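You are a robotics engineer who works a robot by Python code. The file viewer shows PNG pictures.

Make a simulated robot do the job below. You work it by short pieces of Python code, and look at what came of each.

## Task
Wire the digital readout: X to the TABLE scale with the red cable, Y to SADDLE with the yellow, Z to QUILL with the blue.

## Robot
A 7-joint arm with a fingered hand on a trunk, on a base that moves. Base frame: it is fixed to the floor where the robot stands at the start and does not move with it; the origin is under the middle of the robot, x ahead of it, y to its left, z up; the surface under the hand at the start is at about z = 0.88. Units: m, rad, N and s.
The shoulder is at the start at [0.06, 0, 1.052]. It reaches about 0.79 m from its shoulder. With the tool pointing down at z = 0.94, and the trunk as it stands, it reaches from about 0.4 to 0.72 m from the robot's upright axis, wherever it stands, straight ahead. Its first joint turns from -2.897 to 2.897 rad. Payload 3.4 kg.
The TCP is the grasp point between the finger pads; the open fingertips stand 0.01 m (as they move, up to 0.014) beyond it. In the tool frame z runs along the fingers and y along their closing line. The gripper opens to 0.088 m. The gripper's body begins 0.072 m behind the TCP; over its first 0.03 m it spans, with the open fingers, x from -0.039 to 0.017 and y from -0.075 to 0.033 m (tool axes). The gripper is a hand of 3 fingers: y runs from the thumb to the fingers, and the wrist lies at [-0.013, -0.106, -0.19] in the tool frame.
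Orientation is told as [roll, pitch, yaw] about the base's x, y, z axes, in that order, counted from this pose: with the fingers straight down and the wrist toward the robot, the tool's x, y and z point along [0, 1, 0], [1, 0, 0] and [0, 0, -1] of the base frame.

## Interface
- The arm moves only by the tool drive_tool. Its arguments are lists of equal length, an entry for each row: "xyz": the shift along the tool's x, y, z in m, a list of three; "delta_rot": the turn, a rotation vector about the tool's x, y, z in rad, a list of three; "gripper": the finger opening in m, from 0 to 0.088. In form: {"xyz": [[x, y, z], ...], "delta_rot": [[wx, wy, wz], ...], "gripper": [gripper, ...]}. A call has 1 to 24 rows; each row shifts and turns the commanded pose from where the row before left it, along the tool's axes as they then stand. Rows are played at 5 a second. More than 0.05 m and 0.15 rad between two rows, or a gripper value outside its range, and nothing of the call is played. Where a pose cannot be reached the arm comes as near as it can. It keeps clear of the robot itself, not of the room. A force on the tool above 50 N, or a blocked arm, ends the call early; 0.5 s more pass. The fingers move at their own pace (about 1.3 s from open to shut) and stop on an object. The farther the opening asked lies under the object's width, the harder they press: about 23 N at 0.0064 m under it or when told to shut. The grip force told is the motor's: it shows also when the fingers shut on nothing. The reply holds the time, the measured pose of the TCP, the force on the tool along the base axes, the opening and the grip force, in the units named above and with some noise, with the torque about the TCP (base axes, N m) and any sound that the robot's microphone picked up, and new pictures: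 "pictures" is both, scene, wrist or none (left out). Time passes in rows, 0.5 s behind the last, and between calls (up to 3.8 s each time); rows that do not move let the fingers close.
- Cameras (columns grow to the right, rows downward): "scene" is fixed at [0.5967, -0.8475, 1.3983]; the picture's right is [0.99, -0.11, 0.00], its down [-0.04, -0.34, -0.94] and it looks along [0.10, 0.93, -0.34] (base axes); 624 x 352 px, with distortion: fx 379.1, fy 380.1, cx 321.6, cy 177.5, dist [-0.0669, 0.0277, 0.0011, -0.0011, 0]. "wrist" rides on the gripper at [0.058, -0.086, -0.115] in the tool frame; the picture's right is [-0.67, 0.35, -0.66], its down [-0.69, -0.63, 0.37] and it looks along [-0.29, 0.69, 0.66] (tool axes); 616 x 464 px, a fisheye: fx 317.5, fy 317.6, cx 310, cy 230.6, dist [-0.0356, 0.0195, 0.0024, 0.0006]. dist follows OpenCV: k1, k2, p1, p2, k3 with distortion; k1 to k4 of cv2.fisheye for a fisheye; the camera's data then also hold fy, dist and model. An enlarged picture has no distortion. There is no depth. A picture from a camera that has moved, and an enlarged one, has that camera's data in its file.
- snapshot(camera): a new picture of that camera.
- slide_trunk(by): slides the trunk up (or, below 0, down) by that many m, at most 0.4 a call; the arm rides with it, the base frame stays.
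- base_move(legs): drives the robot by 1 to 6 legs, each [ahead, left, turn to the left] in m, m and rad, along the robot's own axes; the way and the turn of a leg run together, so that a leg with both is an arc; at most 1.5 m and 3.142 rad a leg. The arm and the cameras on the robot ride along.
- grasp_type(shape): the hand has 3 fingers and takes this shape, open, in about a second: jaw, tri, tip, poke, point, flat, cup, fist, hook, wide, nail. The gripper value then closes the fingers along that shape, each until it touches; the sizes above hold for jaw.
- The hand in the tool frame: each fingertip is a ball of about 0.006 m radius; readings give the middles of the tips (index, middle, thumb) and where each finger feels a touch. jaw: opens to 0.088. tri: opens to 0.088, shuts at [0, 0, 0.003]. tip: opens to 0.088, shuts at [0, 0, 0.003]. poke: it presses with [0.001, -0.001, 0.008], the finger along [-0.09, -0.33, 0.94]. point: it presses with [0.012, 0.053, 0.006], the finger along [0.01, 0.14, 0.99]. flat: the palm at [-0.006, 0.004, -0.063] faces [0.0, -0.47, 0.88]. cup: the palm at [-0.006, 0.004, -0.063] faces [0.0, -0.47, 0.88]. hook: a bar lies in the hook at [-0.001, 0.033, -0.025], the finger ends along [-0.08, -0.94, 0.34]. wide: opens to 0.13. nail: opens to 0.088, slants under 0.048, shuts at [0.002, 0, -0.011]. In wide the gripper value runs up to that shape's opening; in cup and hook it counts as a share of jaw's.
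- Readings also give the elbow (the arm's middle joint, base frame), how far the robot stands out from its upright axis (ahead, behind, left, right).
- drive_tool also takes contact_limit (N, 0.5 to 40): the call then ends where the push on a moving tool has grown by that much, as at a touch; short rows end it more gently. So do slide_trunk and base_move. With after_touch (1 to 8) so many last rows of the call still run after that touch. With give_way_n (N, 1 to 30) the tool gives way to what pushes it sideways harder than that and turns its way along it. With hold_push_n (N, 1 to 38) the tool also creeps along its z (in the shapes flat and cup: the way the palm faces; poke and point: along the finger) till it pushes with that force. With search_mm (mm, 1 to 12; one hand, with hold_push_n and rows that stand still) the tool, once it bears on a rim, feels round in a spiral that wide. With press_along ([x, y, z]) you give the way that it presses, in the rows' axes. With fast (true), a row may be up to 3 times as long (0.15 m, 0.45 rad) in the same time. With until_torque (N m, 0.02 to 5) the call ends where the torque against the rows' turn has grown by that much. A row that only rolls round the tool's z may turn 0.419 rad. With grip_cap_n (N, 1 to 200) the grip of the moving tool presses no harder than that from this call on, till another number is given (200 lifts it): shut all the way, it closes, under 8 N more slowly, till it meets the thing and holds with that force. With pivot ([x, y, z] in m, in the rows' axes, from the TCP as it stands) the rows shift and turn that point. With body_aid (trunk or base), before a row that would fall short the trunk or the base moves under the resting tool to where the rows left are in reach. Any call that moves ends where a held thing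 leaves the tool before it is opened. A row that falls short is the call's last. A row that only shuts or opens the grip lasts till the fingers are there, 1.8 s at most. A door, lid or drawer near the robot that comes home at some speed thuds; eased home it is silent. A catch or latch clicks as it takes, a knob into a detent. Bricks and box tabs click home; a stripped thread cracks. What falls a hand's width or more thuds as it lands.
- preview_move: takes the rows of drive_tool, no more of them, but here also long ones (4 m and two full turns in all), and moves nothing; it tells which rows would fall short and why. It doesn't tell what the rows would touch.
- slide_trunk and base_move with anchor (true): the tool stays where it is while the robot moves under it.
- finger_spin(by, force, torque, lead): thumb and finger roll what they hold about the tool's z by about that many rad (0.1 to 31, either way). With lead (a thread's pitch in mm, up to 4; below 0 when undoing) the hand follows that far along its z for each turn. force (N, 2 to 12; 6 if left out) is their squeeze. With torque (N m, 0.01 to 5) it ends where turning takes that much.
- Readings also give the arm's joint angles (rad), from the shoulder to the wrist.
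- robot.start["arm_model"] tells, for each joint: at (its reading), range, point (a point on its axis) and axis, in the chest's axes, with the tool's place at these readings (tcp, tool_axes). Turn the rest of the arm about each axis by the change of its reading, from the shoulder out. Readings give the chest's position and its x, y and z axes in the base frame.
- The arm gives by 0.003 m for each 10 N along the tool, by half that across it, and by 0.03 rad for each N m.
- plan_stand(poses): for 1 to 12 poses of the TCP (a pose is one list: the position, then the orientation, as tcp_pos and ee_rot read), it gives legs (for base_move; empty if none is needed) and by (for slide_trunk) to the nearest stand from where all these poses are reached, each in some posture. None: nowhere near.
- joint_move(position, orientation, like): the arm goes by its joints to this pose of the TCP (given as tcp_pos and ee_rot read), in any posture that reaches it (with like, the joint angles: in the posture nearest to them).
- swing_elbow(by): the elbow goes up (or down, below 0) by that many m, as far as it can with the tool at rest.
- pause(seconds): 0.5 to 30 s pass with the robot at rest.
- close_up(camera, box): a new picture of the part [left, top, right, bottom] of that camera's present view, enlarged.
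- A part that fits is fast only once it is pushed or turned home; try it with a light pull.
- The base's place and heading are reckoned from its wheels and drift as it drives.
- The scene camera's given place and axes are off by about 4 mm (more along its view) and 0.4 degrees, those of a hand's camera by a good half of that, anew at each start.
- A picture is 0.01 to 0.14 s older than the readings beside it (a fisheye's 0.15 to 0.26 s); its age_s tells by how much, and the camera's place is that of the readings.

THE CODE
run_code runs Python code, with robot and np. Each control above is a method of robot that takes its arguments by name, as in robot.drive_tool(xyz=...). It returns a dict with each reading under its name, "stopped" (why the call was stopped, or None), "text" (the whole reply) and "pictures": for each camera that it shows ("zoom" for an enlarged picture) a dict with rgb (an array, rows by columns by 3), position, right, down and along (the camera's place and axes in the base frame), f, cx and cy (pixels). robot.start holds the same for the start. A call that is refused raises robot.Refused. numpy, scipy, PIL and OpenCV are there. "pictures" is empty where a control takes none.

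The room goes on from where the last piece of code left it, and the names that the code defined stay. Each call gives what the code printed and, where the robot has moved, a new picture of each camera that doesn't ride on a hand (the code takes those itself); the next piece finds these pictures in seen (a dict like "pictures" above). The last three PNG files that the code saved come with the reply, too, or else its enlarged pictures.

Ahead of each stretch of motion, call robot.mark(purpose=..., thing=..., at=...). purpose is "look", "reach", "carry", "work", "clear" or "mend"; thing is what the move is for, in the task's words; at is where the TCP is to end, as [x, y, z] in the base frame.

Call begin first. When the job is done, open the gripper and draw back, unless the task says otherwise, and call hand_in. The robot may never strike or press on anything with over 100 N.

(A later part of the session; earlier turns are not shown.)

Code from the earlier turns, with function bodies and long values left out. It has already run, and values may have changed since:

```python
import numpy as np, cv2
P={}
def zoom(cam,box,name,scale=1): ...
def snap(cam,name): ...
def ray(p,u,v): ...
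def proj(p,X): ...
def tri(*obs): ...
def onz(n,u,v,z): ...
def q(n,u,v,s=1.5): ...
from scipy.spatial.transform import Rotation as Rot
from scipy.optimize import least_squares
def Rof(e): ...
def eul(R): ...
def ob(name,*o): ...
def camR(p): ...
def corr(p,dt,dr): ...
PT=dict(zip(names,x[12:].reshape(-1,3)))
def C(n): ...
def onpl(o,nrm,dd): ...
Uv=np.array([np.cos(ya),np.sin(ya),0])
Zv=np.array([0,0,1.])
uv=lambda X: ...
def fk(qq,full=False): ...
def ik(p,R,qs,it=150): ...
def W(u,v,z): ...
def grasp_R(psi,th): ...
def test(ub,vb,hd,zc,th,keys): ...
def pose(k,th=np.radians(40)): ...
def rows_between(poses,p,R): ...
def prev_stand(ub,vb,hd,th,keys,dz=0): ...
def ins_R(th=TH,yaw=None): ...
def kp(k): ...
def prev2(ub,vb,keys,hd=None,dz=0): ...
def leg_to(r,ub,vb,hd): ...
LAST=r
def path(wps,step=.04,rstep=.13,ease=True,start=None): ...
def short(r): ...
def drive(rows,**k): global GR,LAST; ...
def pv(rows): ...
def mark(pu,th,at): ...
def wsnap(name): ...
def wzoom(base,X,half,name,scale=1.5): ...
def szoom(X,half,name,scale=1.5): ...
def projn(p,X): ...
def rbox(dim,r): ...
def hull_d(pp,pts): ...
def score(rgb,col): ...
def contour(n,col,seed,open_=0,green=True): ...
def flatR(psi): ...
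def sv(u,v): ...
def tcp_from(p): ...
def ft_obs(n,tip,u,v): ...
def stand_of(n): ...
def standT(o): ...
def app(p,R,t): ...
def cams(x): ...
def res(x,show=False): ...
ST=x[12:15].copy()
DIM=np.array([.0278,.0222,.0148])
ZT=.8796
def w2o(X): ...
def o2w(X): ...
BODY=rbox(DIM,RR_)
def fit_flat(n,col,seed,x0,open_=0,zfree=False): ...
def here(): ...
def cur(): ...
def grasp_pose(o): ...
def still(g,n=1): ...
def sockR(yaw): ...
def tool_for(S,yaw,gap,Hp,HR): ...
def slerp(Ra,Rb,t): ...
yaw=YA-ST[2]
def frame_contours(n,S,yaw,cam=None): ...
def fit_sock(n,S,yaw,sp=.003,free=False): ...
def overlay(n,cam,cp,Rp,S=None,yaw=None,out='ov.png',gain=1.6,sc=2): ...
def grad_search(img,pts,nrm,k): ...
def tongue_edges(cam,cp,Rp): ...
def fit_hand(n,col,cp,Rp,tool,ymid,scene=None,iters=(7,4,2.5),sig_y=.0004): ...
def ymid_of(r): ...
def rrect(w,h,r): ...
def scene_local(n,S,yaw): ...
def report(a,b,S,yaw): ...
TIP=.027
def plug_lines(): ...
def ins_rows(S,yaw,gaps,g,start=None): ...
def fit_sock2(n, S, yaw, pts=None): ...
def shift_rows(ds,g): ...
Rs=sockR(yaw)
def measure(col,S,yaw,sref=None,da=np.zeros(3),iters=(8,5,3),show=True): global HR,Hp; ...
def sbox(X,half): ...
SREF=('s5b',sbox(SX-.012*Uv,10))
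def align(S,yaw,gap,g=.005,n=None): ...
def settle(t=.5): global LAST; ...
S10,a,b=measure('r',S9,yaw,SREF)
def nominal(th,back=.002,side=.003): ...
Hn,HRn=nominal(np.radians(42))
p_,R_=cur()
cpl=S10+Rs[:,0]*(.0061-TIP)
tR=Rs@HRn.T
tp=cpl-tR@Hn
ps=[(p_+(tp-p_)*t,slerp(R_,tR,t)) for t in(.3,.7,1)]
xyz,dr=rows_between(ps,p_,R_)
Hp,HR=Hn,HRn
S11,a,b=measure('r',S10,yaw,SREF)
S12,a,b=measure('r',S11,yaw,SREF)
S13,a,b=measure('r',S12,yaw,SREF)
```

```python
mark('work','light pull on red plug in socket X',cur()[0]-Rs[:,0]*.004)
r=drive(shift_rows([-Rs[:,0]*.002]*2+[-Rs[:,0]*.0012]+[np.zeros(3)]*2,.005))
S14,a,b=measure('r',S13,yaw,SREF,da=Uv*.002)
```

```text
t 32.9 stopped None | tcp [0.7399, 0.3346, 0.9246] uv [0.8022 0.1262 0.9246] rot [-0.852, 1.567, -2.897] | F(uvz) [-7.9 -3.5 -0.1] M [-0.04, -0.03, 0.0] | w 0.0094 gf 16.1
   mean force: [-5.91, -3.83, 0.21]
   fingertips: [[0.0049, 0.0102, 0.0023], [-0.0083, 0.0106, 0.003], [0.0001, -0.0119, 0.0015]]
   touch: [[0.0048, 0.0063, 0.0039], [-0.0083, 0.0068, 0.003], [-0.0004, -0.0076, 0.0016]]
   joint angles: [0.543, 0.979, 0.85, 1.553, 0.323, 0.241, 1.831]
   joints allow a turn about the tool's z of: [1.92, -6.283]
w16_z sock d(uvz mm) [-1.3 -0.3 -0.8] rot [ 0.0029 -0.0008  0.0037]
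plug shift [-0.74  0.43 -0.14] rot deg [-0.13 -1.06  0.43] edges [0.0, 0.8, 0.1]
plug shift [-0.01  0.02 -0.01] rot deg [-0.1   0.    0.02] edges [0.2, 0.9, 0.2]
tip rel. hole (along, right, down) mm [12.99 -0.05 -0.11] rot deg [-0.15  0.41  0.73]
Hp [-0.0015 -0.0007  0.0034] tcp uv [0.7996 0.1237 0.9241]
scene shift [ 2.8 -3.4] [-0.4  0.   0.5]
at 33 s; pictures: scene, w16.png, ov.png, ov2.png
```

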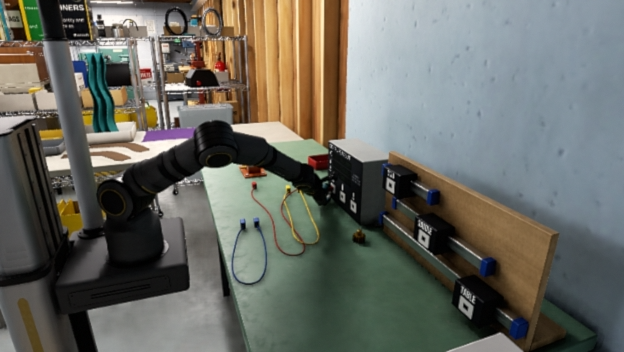

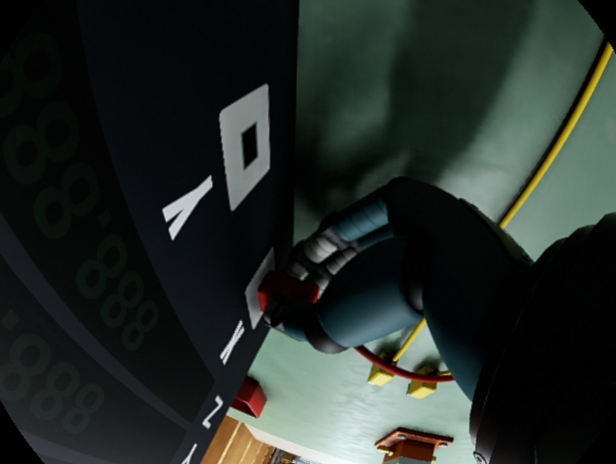

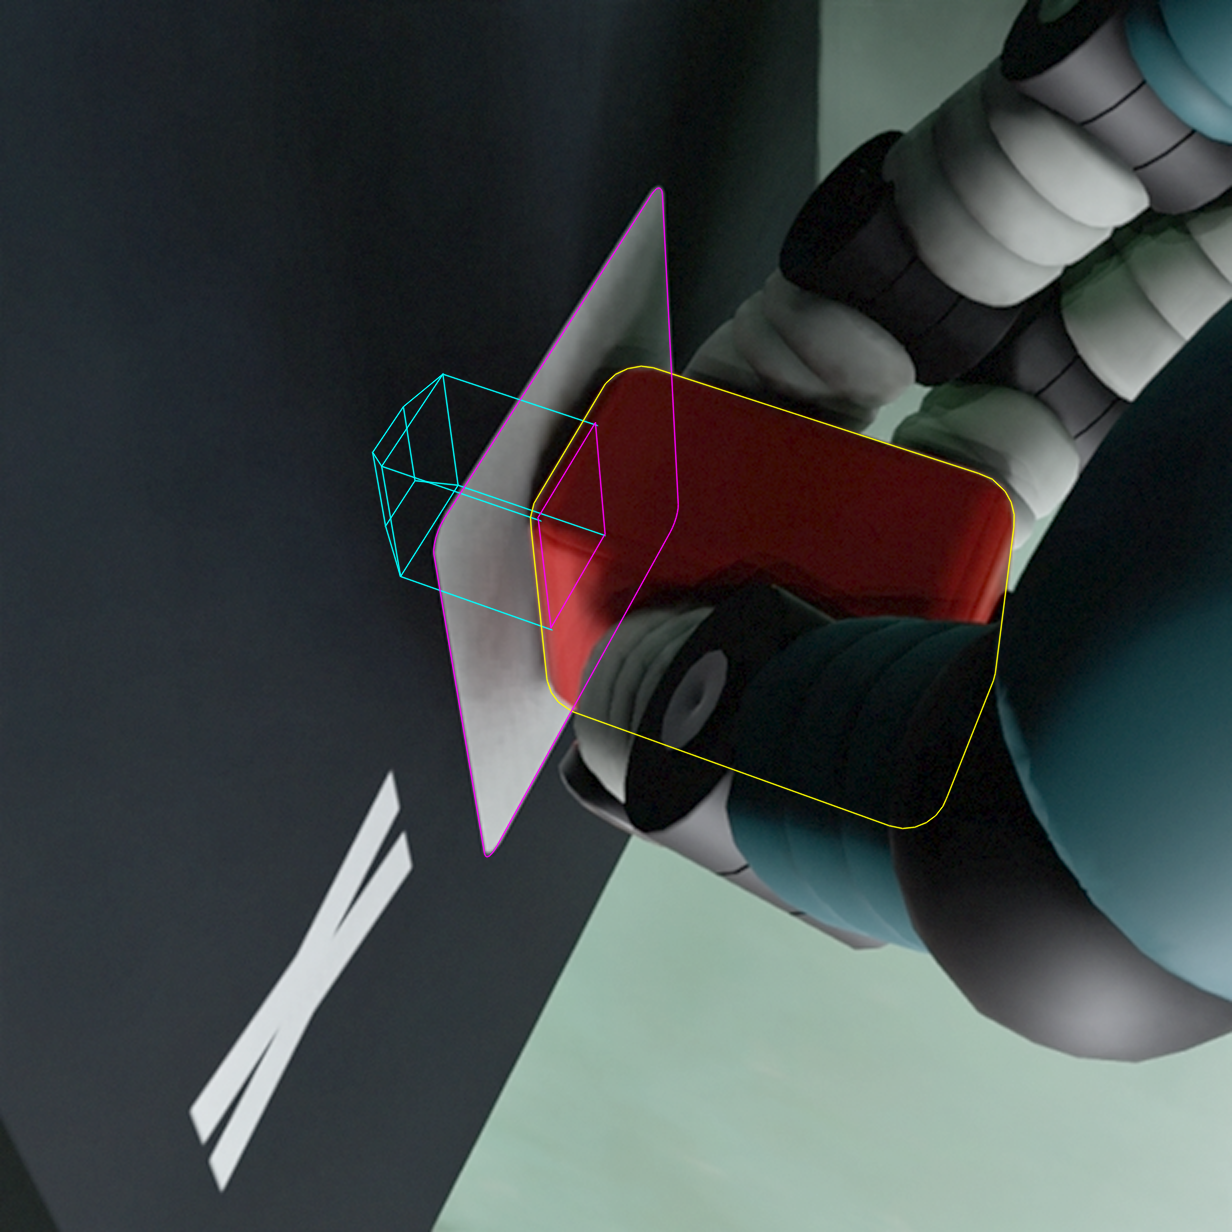

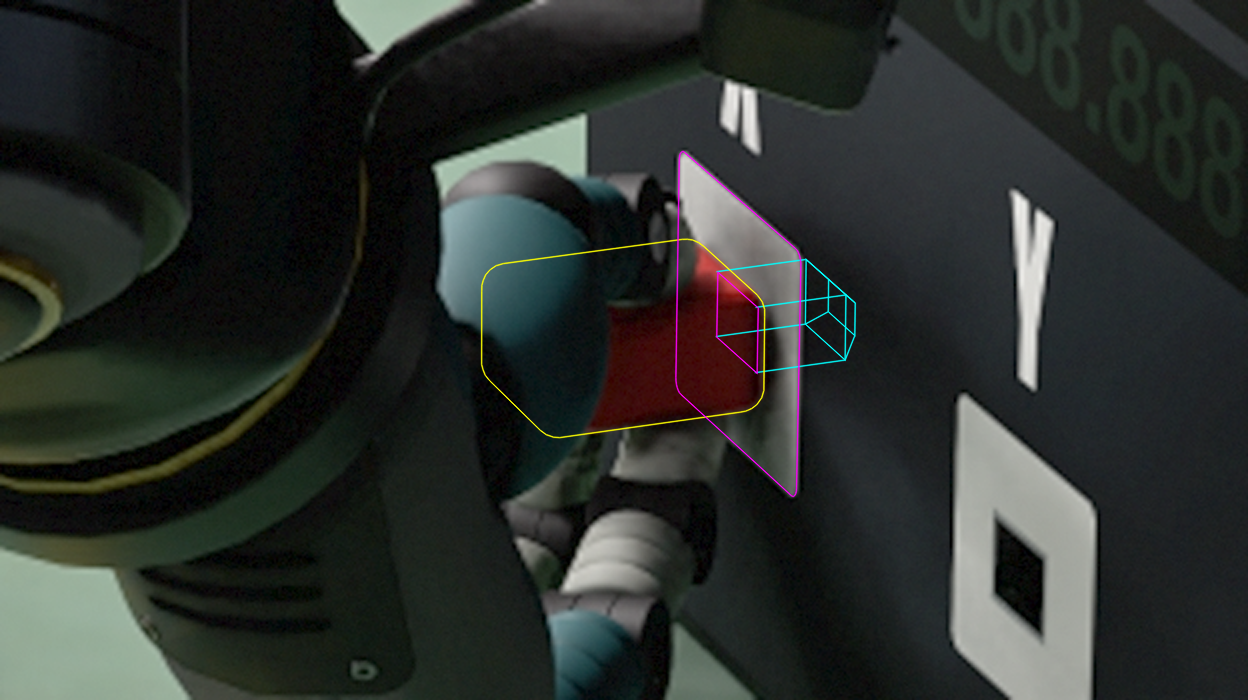

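```python
r=drive(shift_rows([-Rs[:,0]*.0021]*3+[np.zeros(3)]*2,.005))
print('mean uv',uv(np.array(r['mean force'])))
S14,a,b=measure('r',S14,yaw,SREF,da=Uv*.002)
```

```text
t 34.0 stopped None | tcp [0.7379, 0.3338, 0.9245] uv [0.8    0.1259 0.9245] rot [-0.349, 1.569, -2.399] | F(uvz) [ 5.  -0.3  0. ] M [-0.05, -0.01, 0.02] | w 0.0094 gf 15.9
   mean force: [4.83, 0.5, 0.32]
   fingertips: [[0.0049, 0.0102, 0.0023], [-0.0083, 0.0106, 0.003], [0.0011, -0.012, 0.0023]]
   touch: [[0.004, 0.0068, 0.0031], [-0.0089, 0.0077, 0.0034], [0.0006, -0.0083, 0.002]]
   joint angles: [0.555, 0.97, 0.86, 1.576, 0.326, 0.225, 1.826]
   joints allow a turn about the tool's z of: [2.094, -6.283]
mean uv [ 4.7894 -0.8001  0.32  ]
w17_z sock d(uvz mm) [1.1 0.9 0.9] rot [ 0.003  -0.0017  0.0023]
plug shift [-0.68  0.75 -0.21] rot deg [ 0.28 -0.14  0.67] edges [0.0, 0.3, -1.1]
plug shift [-0.  0. -0.] rot deg [ 0.01 -0.    0.01] edges [0.0, 0.3, -1.0]
tip rel. hole (along, right, down) mm [13.   -0.09 -0.1 ] rot deg [0.08 0.45 1.76]
Hp [-0.     -0.0009  0.0037] tcp uv [0.7994 0.1259 0.9248]
scene shift [-0.1  2.1] [-0.4  0.   0.5]
at 34 s; pictures: scene, w17.png, ov.png, ov2.png
```

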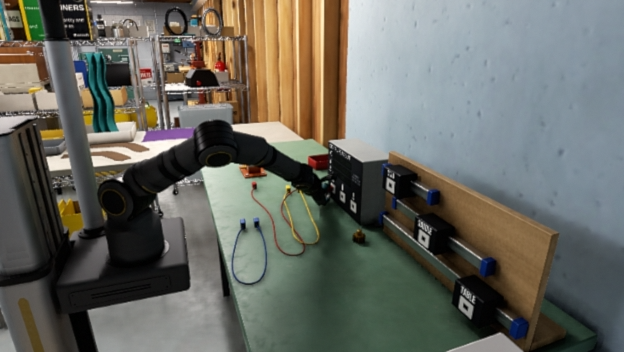

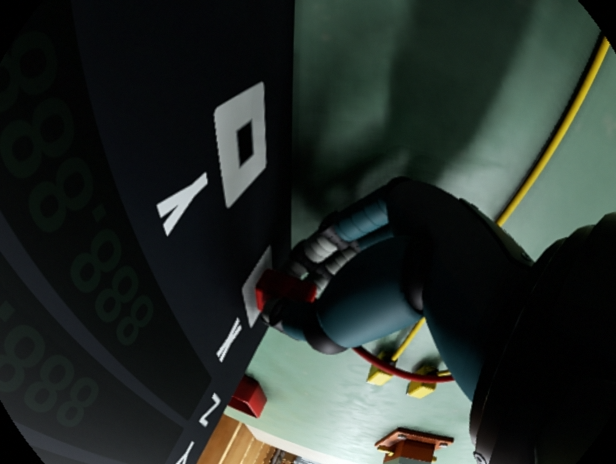

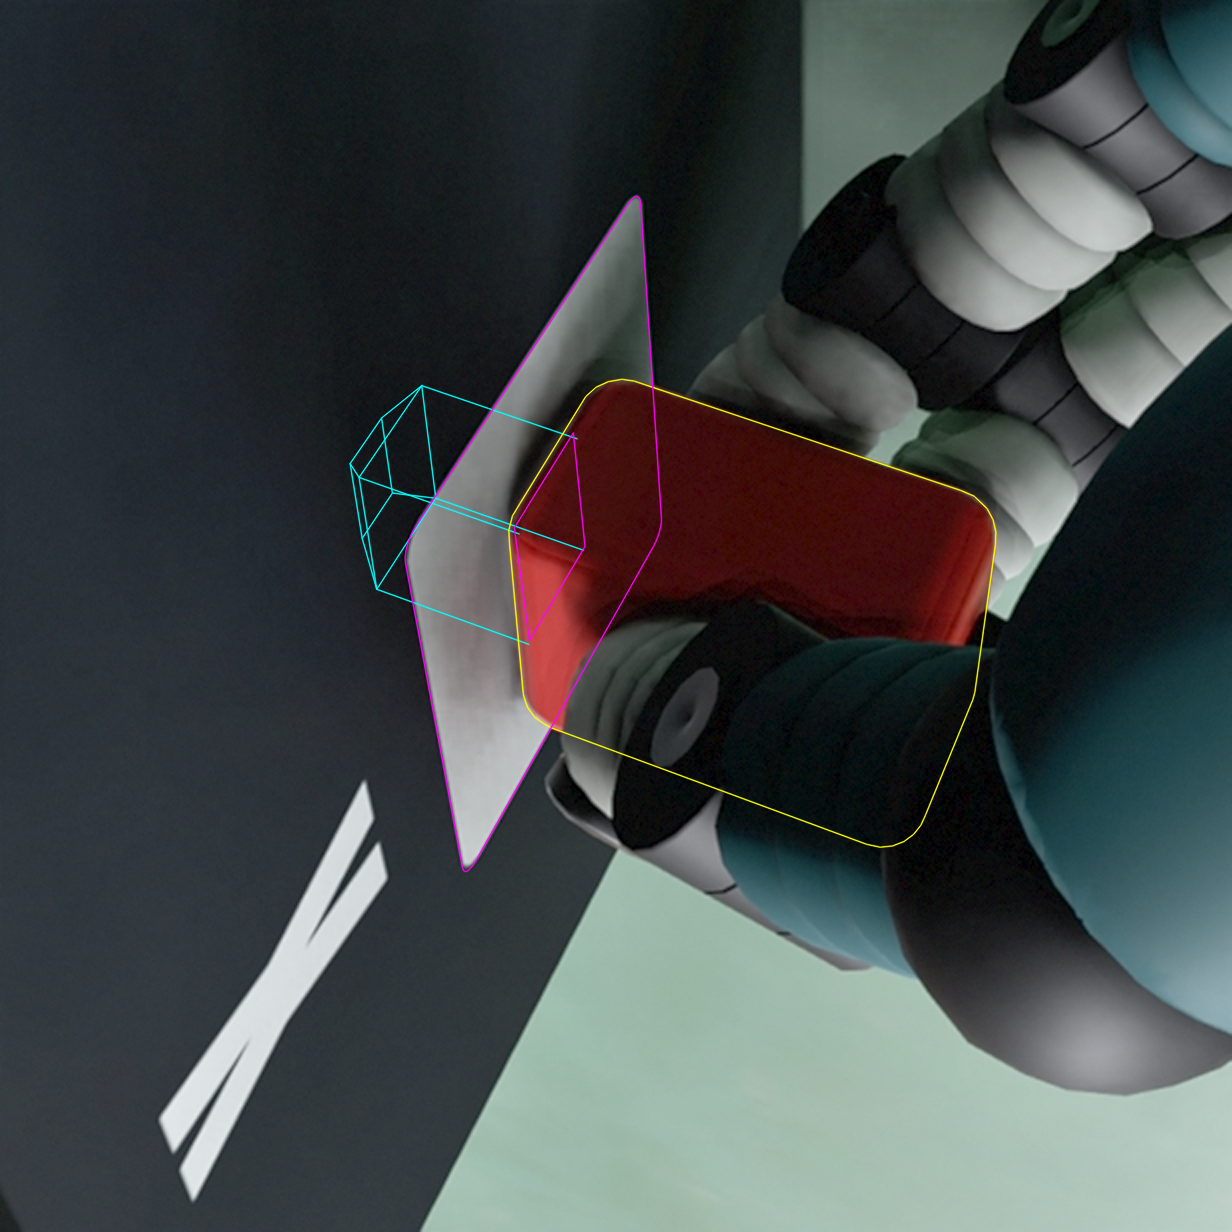

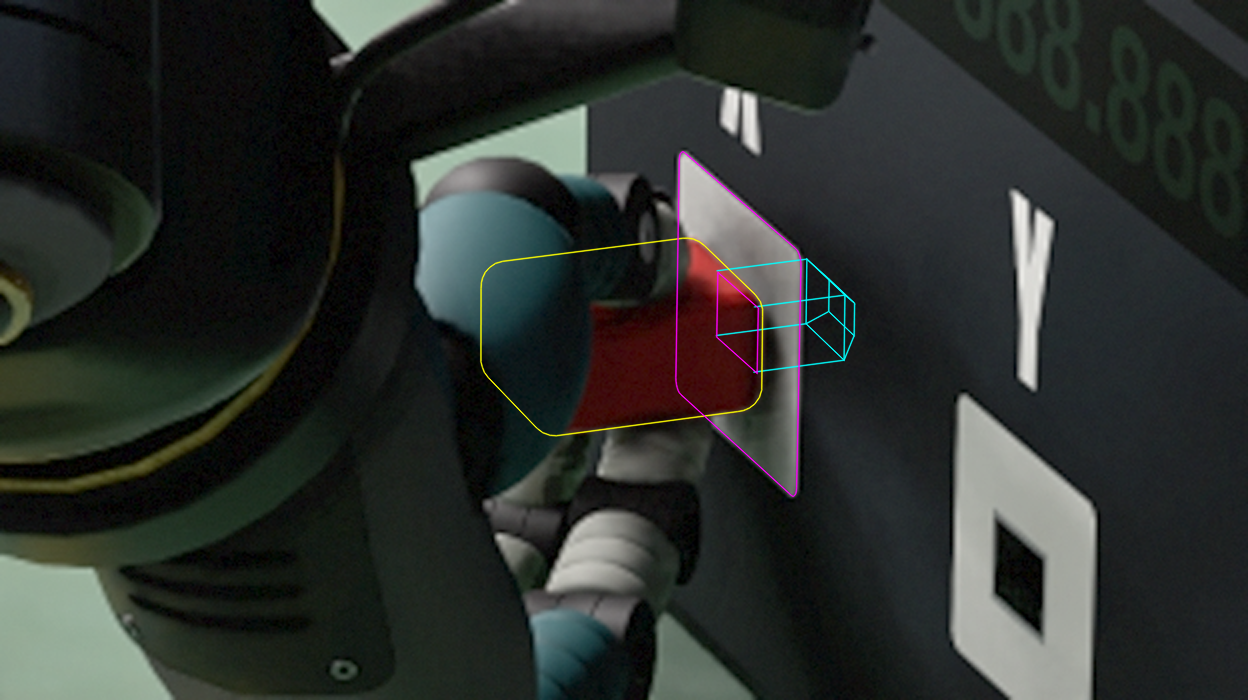

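```python
zoom('scene',[225,170,345,265],'s_c',1.5)
szoom(PT['r1'],12,'s_r1')
```

```text
at 34 s; pictures: s_c.png, s_r1.png
```

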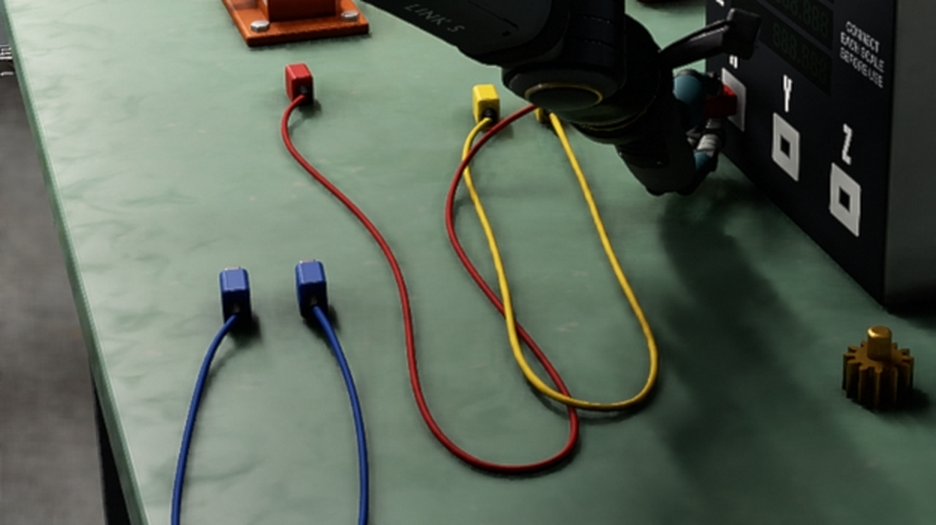

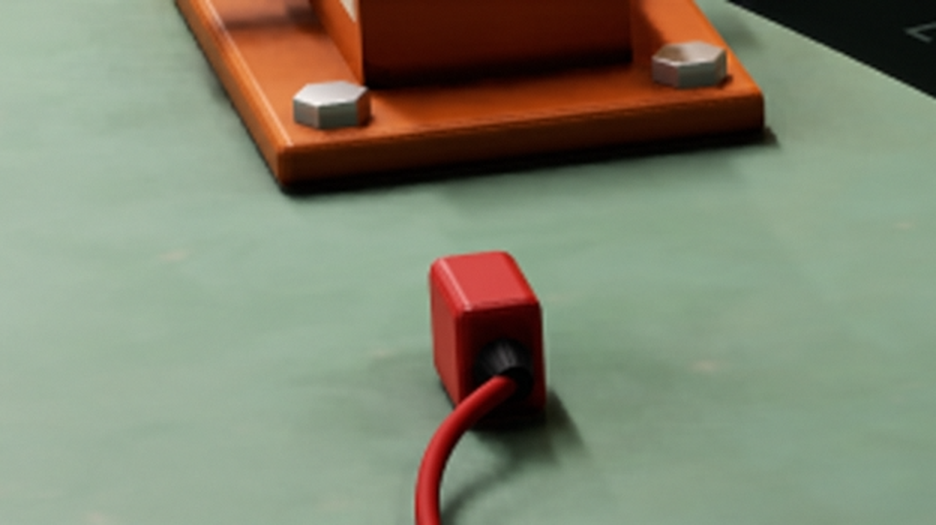

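```python
TH=np.radians(42)
def Cs(n):
    Rs_,ts_=standT(ST);return app(C(n),Rs_.T,-Rs_.T@ts_)
def fit_flat2(n,col,x0,open_=0,cam=None,green=True,seed=None):
    cam=cam or (Cs(n) if n[0]=='s' else C(n));sd=projn(cam,np.r_[x0[:2],ZT+.021])[0] if seed is None else sv(*seed)
    c=contour(n,col,sd,open_,green);z=ZT+DIM[1]/2
    def f(o,sc):
        d=hull_d(projn(cam,BODY@flatR(o[2]).T+[o[0],o[1],z]),c);return np.r_[np.sign(d)*np.sqrt(np.log1p((d/sc)**2)),(o-x0)/[.02,.02,.5]]
    o=np.array(x0,float)
    for sc in(20,5,1.5): o=least_squares(f,o,x_scale=[.001,.001,.03],args=(sc,)).x
    print(n,o[:2].round(4),'deg',np.degrees(o[2]).round(1),np.percentile(hull_d(projn(cam,BODY@flatR(o[2]).T+[o[0],o[1],z]),c),[10,50,90]).round(1));return o
x0=np.r_[w2o(PT['r1'])[:2],1.814]
o1=fit_flat2('w2_r','r',x0);fit_flat2('s2_r','r',x0,5);fit_flat2('s_r1','r',x0,9)
def grasp_pose(o):
    pd=np.array([np.cos(o[2]),np.sin(o[2]),0]);return np.r_[o[:2],ZT+.0165]-.002*pd,grasp_R(o[2],TH)
def release_poses(S,yaw,roll=.17):
    Rs=sockR(yaw);p_,R_=cur();c=p_+R_@Hp;o=[]
    for t,g in[(0,.016),(.4,.021),(1,.022)]:
        Q=Rot.from_rotvec(-Rs[:,0]*roll*t).as_matrix();o.append((c+Q@(p_-c)+Rs[:,0]*.0012+Zv*.0006*t,Q@R_,g))
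    out=Q@(-.45*Rs[:,0]+.89*Rs[:,1]);return o,out
def cat(*rs): return {k:sum([r_[k] for r_ in rs],[]) for k in rs[0]}
def rows_of(ps,start):
    xyz,dr=rows_between([(a,b) for a,b,_ in ps],*start);return dict(xyz=xyz,delta_rot=dr,gripper=[g for _,_,g in ps])
```

```text
w2_r [0.4784 0.4808] deg 104.0 [-0.   0.4  0.8]
s2_r [0.4778 0.4803] deg 102.6 [-0.4  0.2  6.5]
s_r1 [0.4782 0.4804] deg 103.5 [-0.3  0.3 12.6]
at 34 s; pictures: none, as the robot has not moved
```

```python
st0=cur();rel,out=release_poses(S14,yaw);pr,Rr,_=rel[-1]
GR=.022
r2_=path([(pr+out*.03,Rr,.024),(pr+out*.05+Zv*.02,Rr,.026)],step=.016,start=(pr,Rr))
rows=cat(rows_of(rel,st0),r2_);pv(rows)
mark('clear','red cable plug in socket X',pr+out*.05+Zv*.02)
drive(rows)
gp,gR=grasp_pose(o1);p_,R_=cur()
rows=path([(W(.725,.11,1.0),slerp(R_,gR,.3),.028),(W(.615,.29,.975),slerp(R_,gR,.88),.028),(gp+Zv*.03,gR,.028),(gp,gR,.028)],step=.03)
rows=cat(rows,still(.028));pv(rows)
zoom('scene',[300,165,380,225],'s_c',1.5)
```

```text
9 rows: every row is in reach
t 36.3 stopped None | tcp [0.7234, 0.2856, 0.9512] uv [0.7733 0.0833 0.9512] rot [0.736, 1.399, -1.307] | F(uvz) [1.  0.8 0.2] M [-0.02, 0.01, -0.01] | w 0.0266 gf 0.1
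   fingertips: [[0.0053, 0.0182, 0.003], [-0.0102, 0.0183, 0.0026], [0.0001, -0.0197, 0.002]]
   joint angles: [0.588, 0.714, 0.763, 1.707, 0.333, 0.302, 1.852]
   joints allow a turn about the tool's z of: [2.269, -6.283]
20 rows: every row is in reach
at 36 s; pictures: scene, s_c.png
```

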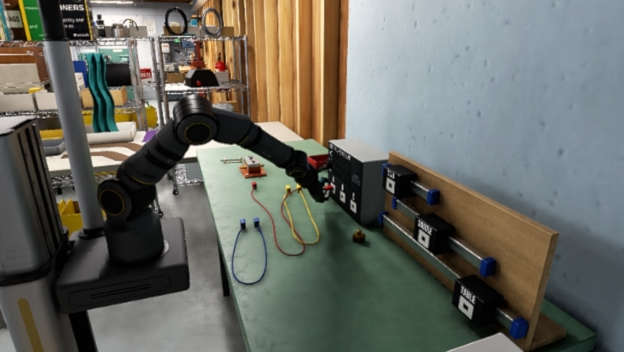

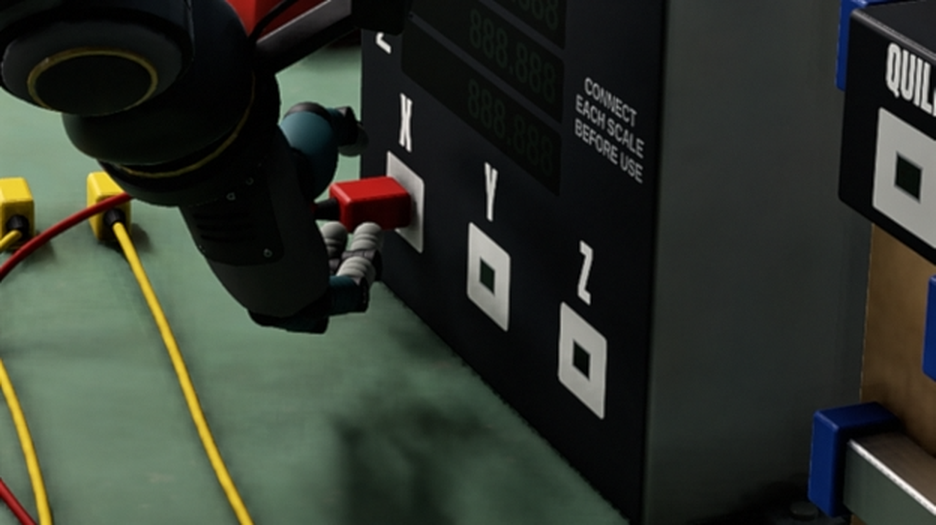

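```python
mark('reach','second red cable plug',gp)
drive(rows)
def look_flat(col,o,tag):
    wsnap(tag);p_,R_=tcp_from(P[tag]);wzoom(tag,np.r_[o[:2],ZT+.012],70,tag+'_z');o2=fit_flat2(tag+'_z',col,o)
    rel=flatR(o2[2]).T@(p_-np.r_[o2[:2],ZT+.0111]);print('tcp rel plug (along, up, toward fingers) mm',(rel*1000).round(1),'yaw diff',np.degrees(o2[2]-np.arctan2(R_[0,1],-R_[1,1])).round(1));return o2
o1b=look_flat('r',o1,'wa');szoom(gp,18,'s_g')
```

```text
t 40.6 stopped None | tcp [0.4802, 0.4821, 0.8959] uv [0.591  0.3373 0.8959] rot [0.734, 0.002, 0.246] | F(uvz) [ 1.  -0.2  0.1] M [-0.01, 0.01, 0.03] | w 0.0277 gf 0.1
   fingertips: [[0.005, 0.0204, 0.0034], [-0.0095, 0.0185, 0.0029], [-0.0001, -0.02, 0.0017]]
   joint angles: [-0.579, 0.494, 0.143, 2.046, 0.113, -0.332, 0.819]
   joints allow a turn about the tool's z of: [2.967, -6.109]
wa_z [0.4793 0.481 ] deg 104.9 [-1.1  0.1  1. ]
tcp rel plug (along, up, toward fingers) mm [0.8 6.5 0.3] yaw diff 0.7
at 41 s; pictures: scene, wa.png, wa_z.png, s_g.png
```

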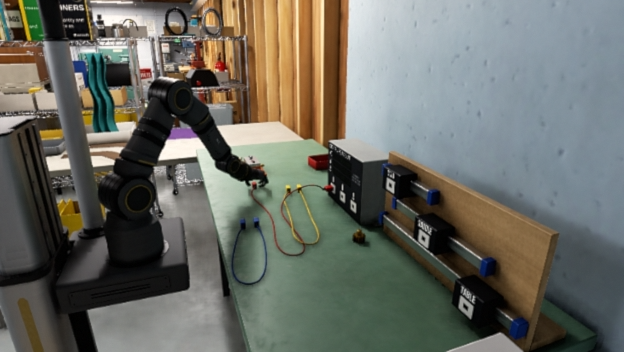

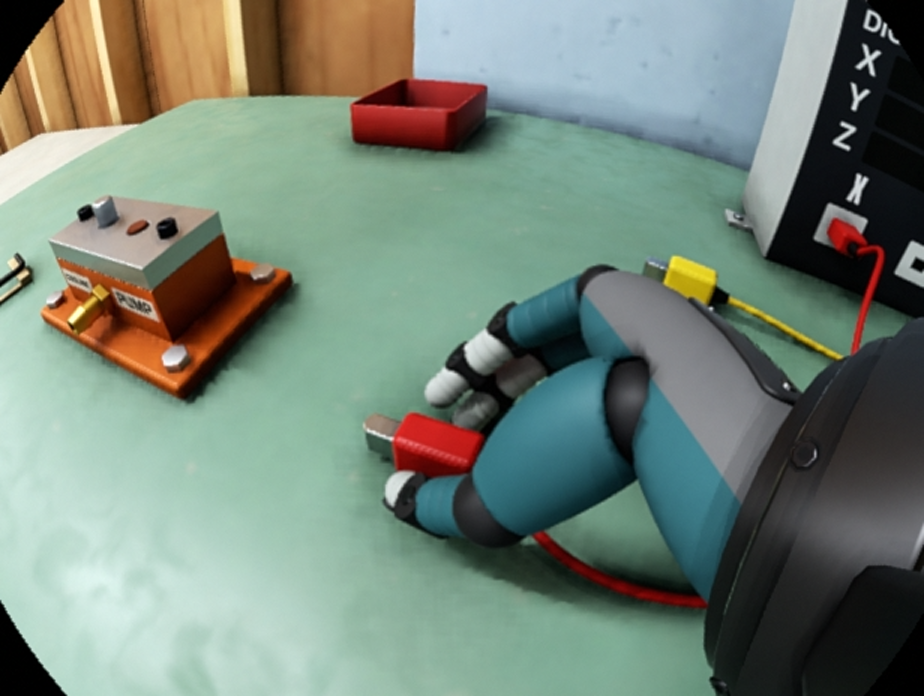

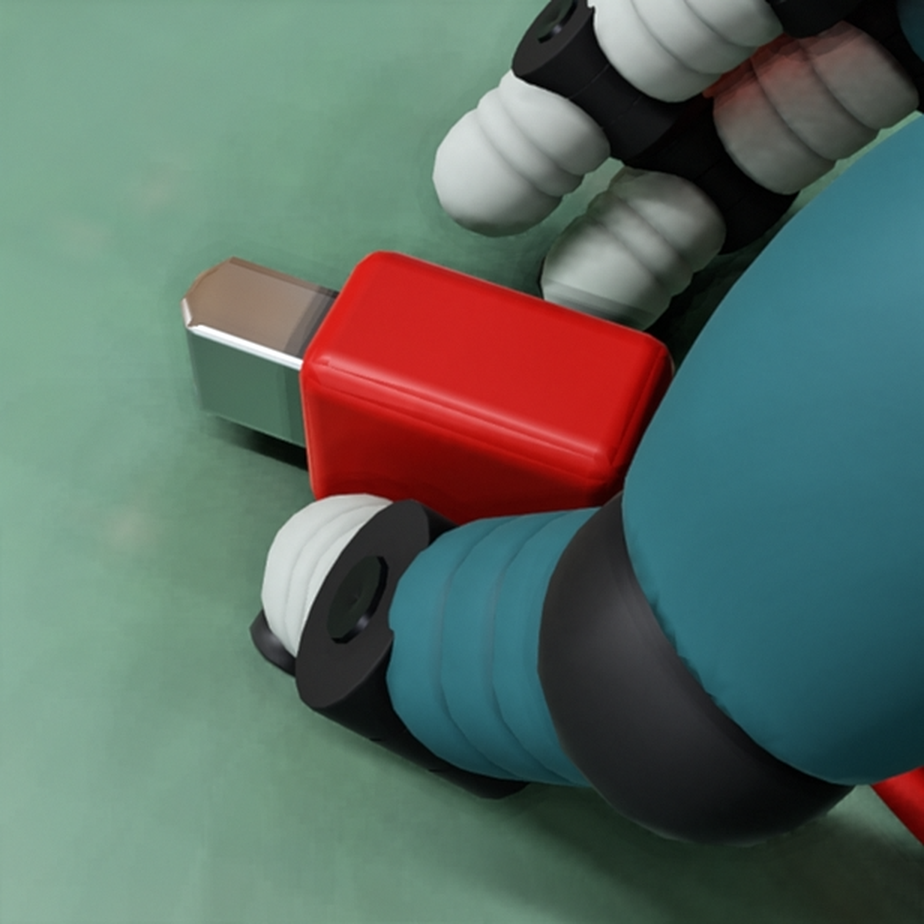

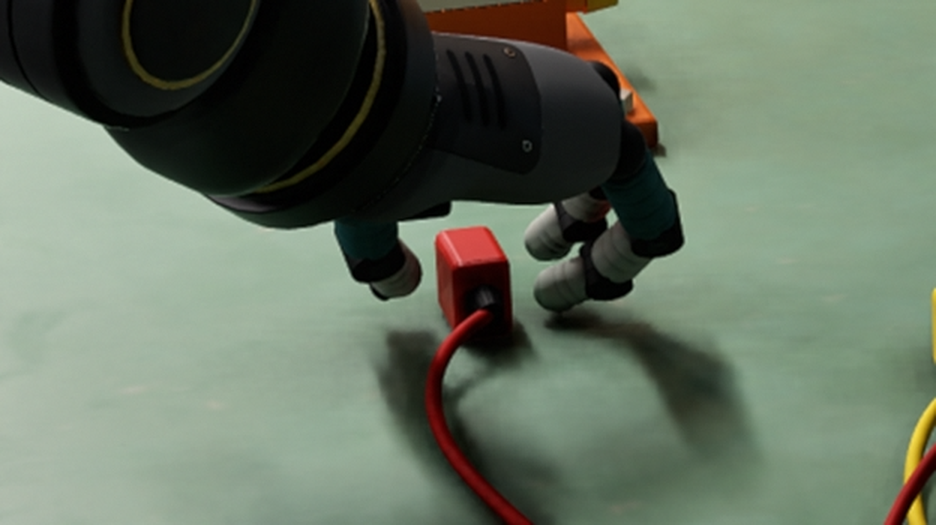

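```python
pd=flatR(o1b[2])[:,0]
rows=shift_rows([-pd*.0028-Zv*.0006,np.zeros(3)],.024);rows['gripper']=[.024,.005]
drive(rows,grip_cap_n=17)
def in_hand(col,o,tag):
    global Hp,HR
    wsnap(tag);p_,R_=tcp_from(P[tag]);wzoom(tag,p_,70,tag+'_z');a,b=np.r_[o[:2],ZT+.0111],flatR(o[2])
    for _ in range(2): a,b=fit_hand(tag+'_z',col,a,b,(p_,R_),ymid_of(LAST),iters=(8,5,3),sig_y=.0005)
    Hp,HR=R_.T@(a-p_),R_.T@b;print('Hp',Hp.round(4),'tcp in plug frame',(-HR.T@Hp*1000).round(1),'theta',np.degrees(np.arctan2(HR[2,0],HR[0,0])).round(1),HR[1].round(3));overlay(tag+'_z',C(tag+'_z'),a,b,gain=1.1)
in_hand('r',o1b,'wb')
```

```text
t 42.0 stopped None | tcp [0.4802, 0.48, 0.8944] uv [0.5904 0.3353 0.8944] rot [0.734, 0.002, 0.246] | F(uvz) [-0.3  0.2  1.2] M [0.0, -0.01, 0.0] | w 0.0119 gf 11.4
   fingertips: [[0.0052, 0.0102, 0.0033], [-0.0105, 0.0114, 0.0034], [0.0002, -0.0124, 0.002]]
   touch: [[0.0045, 0.0068, 0.0028], [-0.0099, 0.0077, 0.0034], [0.0002, -0.0083, 0.0015]]
   joint angles: [-0.567, 0.492, 0.15, 2.054, 0.101, -0.337, 0.826]
   joints allow a turn about the tool's z of: [2.967, -6.109]
plug shift [-1.4   2.12 -1.54] rot deg [-1.58  2.33  1.15] edges [0.3, 0.5, -1.2]
plug shift [ 0.    0.03 -0.01] rot deg [-0.12  0.1   0.15] edges [0.3, 0.4, -1.1]
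Hp [-0.0015 -0.0007  0.0034] tcp in plug frame [-1.1  3.6  0.8] theta 40.7 [-0.055 -0.03   0.998]
at 42 s; pictures: scene, wb.png, wb_z.png, ov.png
```

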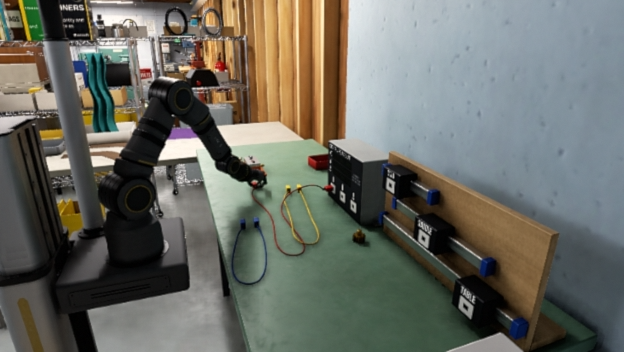

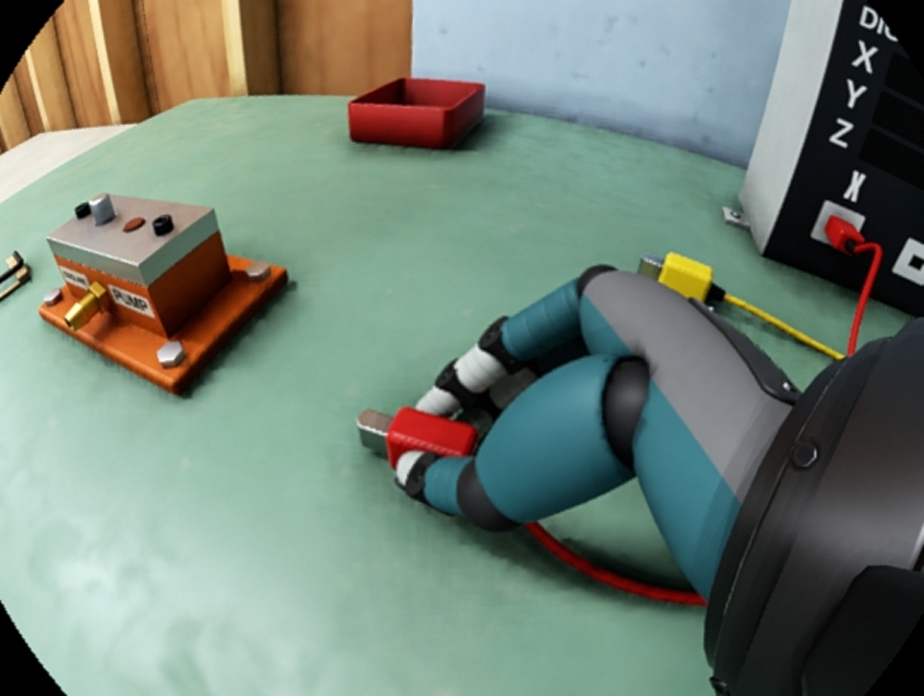

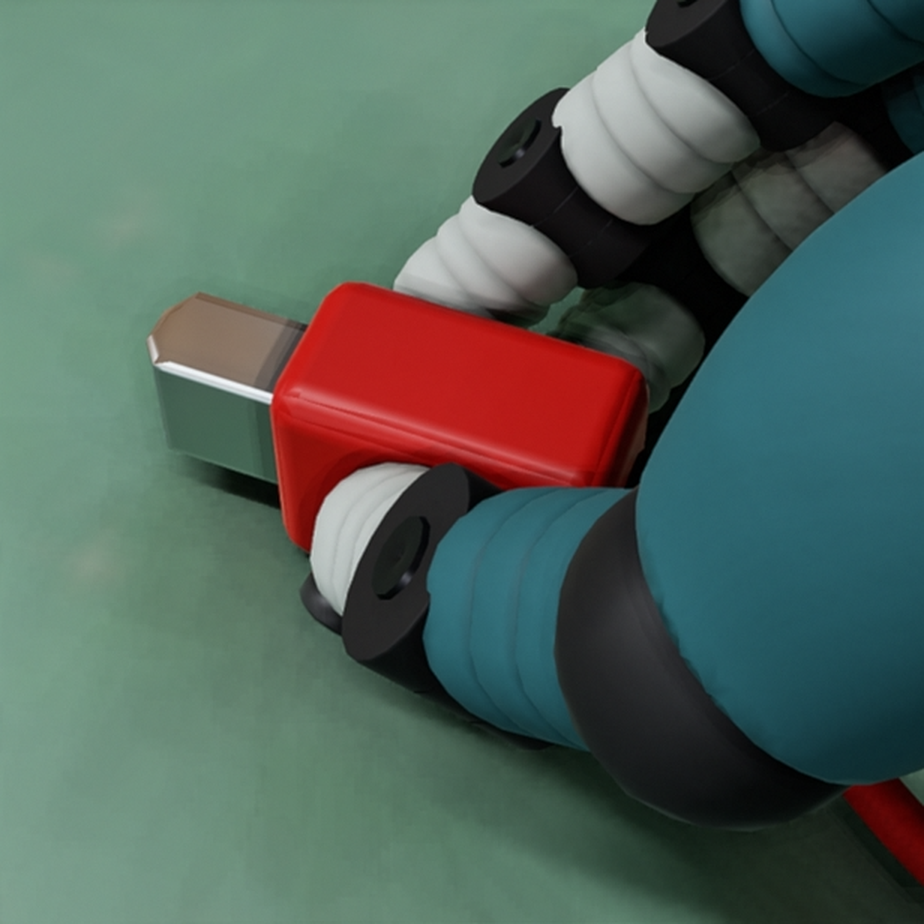

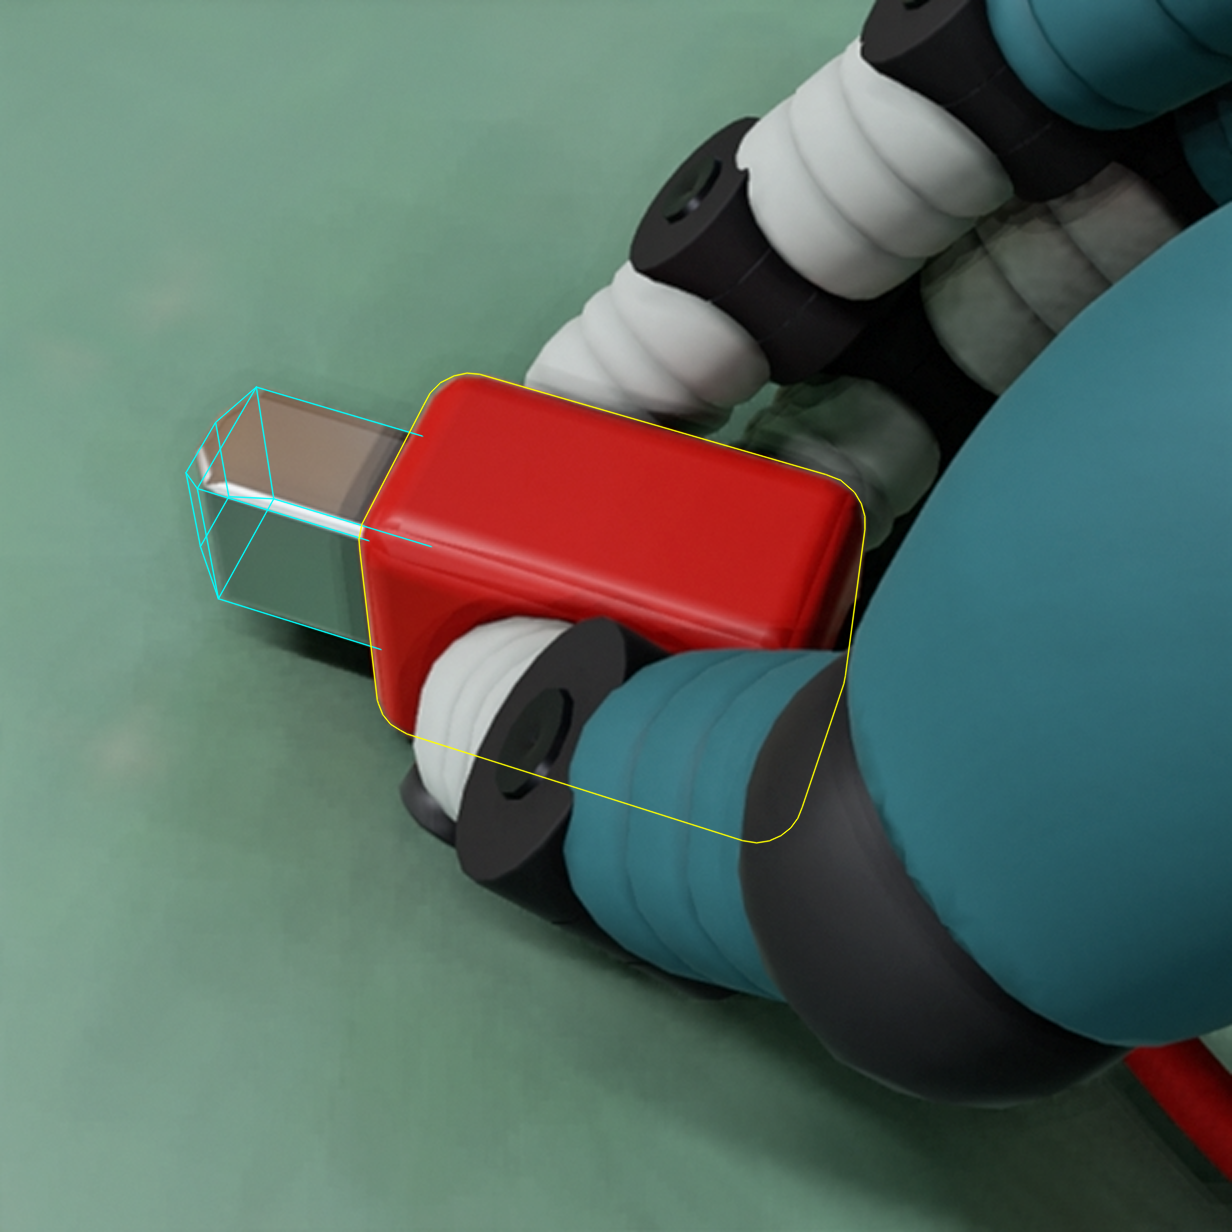

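```python
GR=.005
p_,R_=cur();tR=sockR(yaw)@HR.T
rows=path([(p_+W(.004,-.01,.045),slerp(R_,tR,.03),.005),(W(.63,.17,1.02),slerp(R_,tR,.45),.005),(W(.69,-.14,1.01),tR,.005)],step=.036);pv(rows)
mark('carry','second red cable plug to TABLE socket',tool_for(w2o(PT['T']),yaw,-.013,Hp,HR)[0])
drive(rows)
zoom('scene',[215,150,420,290],'s_c',1.5)
```

```text
20 rows: every row is in reach
t 47.3 stopped None | tcp [0.7007, 0.0475, 1.009] uv [ 0.6882 -0.1402  1.009 ] rot [-1.426, 1.505, 2.836] | F(uvz) [ 0.4 -0.9 -0.1] M [-0.02, -0.01, -0.03] | w 0.0108 gf 12.1
   fingertips: [[0.0045, 0.011, 0.0033], [-0.0101, 0.0117, 0.003], [0.0012, -0.011, 0.0019]]
   touch: [[0.0049, 0.0071, 0.004], [-0.0095, 0.0082, 0.0032], [0.0015, -0.007, 0.0022]]
   joint angles: [1.459, 0.908, 1.204, 1.669, 0.101, 0.873, 1.735]
   joints allow a turn about the tool's z of: [1.745, -1.92]
at 47 s; pictures: scene, s_c.png
```

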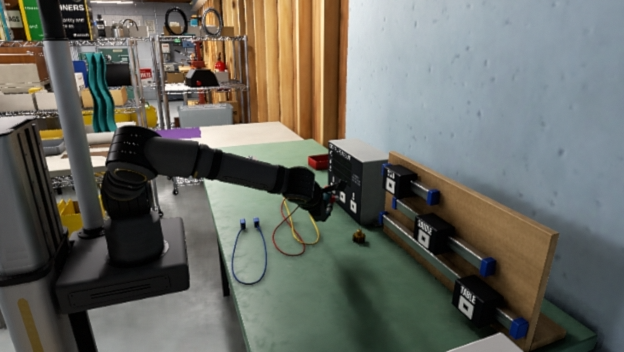

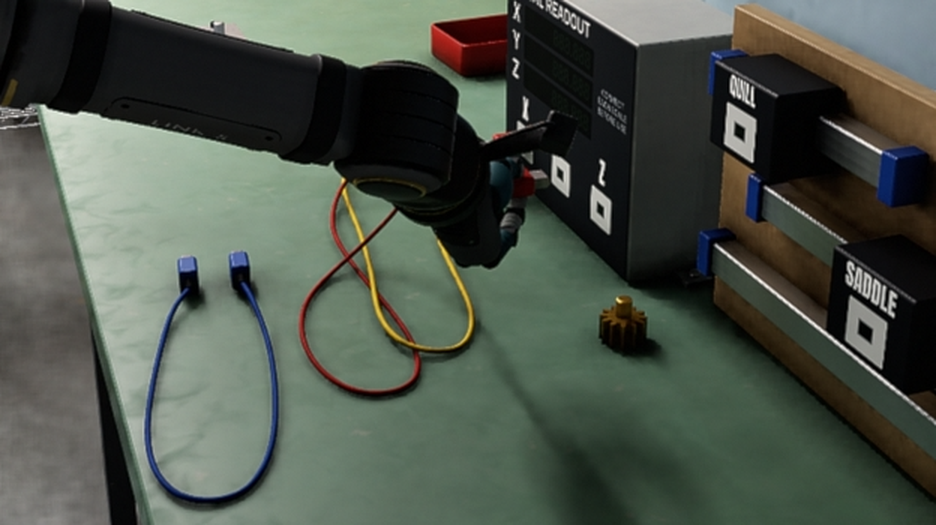

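```python
def base_to(ub,vb):
    global LAST
    L=leg_to(LAST,ub,vb,LAST['robot x, y, heading'][2]);L[2]=0.0;print(L)
    LAST=robot.base_move(legs=[L]);short(LAST);print(LAST['robot x, y, heading'],uv(np.r_[LAST['robot x, y, heading'][:2],0]),'elbow',uv(np.array(LAST['elbow'])))
base_to(.17,-.36)
wsnap('wc');zoom('scene',[230,150,540,352],'s_c',1.5)
```

```text
[0.022146859080983308, -0.3318294910395009, 0.0]
t 49.3 stopped None | tcp [0.8094, -0.265, 1.0102] uv [ 0.71   -0.4704  1.0102] rot [-1.453, 1.505, 2.809] | F(uvz) [ 0.5 -0.   0.4] M [-0.01, 0.03, 0.0] | w 0.0108 gf 11.7
   fingertips: [[0.0045, 0.011, 0.0033], [-0.0101, 0.0117, 0.003], [-0.0002, -0.0111, 0.0021]]
   touch: [[0.0057, 0.0074, 0.0027], [-0.0094, 0.0082, 0.0032], [0.0005, -0.0072, 0.002]]
   joint angles: [1.457, 0.908, 1.204, 1.669, 0.101, 0.871, 1.737]
[0.2555, -0.3004, 0.26] [ 0.1666 -0.3574  0.    ] elbow [ 0.2836 -0.5675  1.2039]
at 50 s; pictures: scene, wc.png, s_c.png
```

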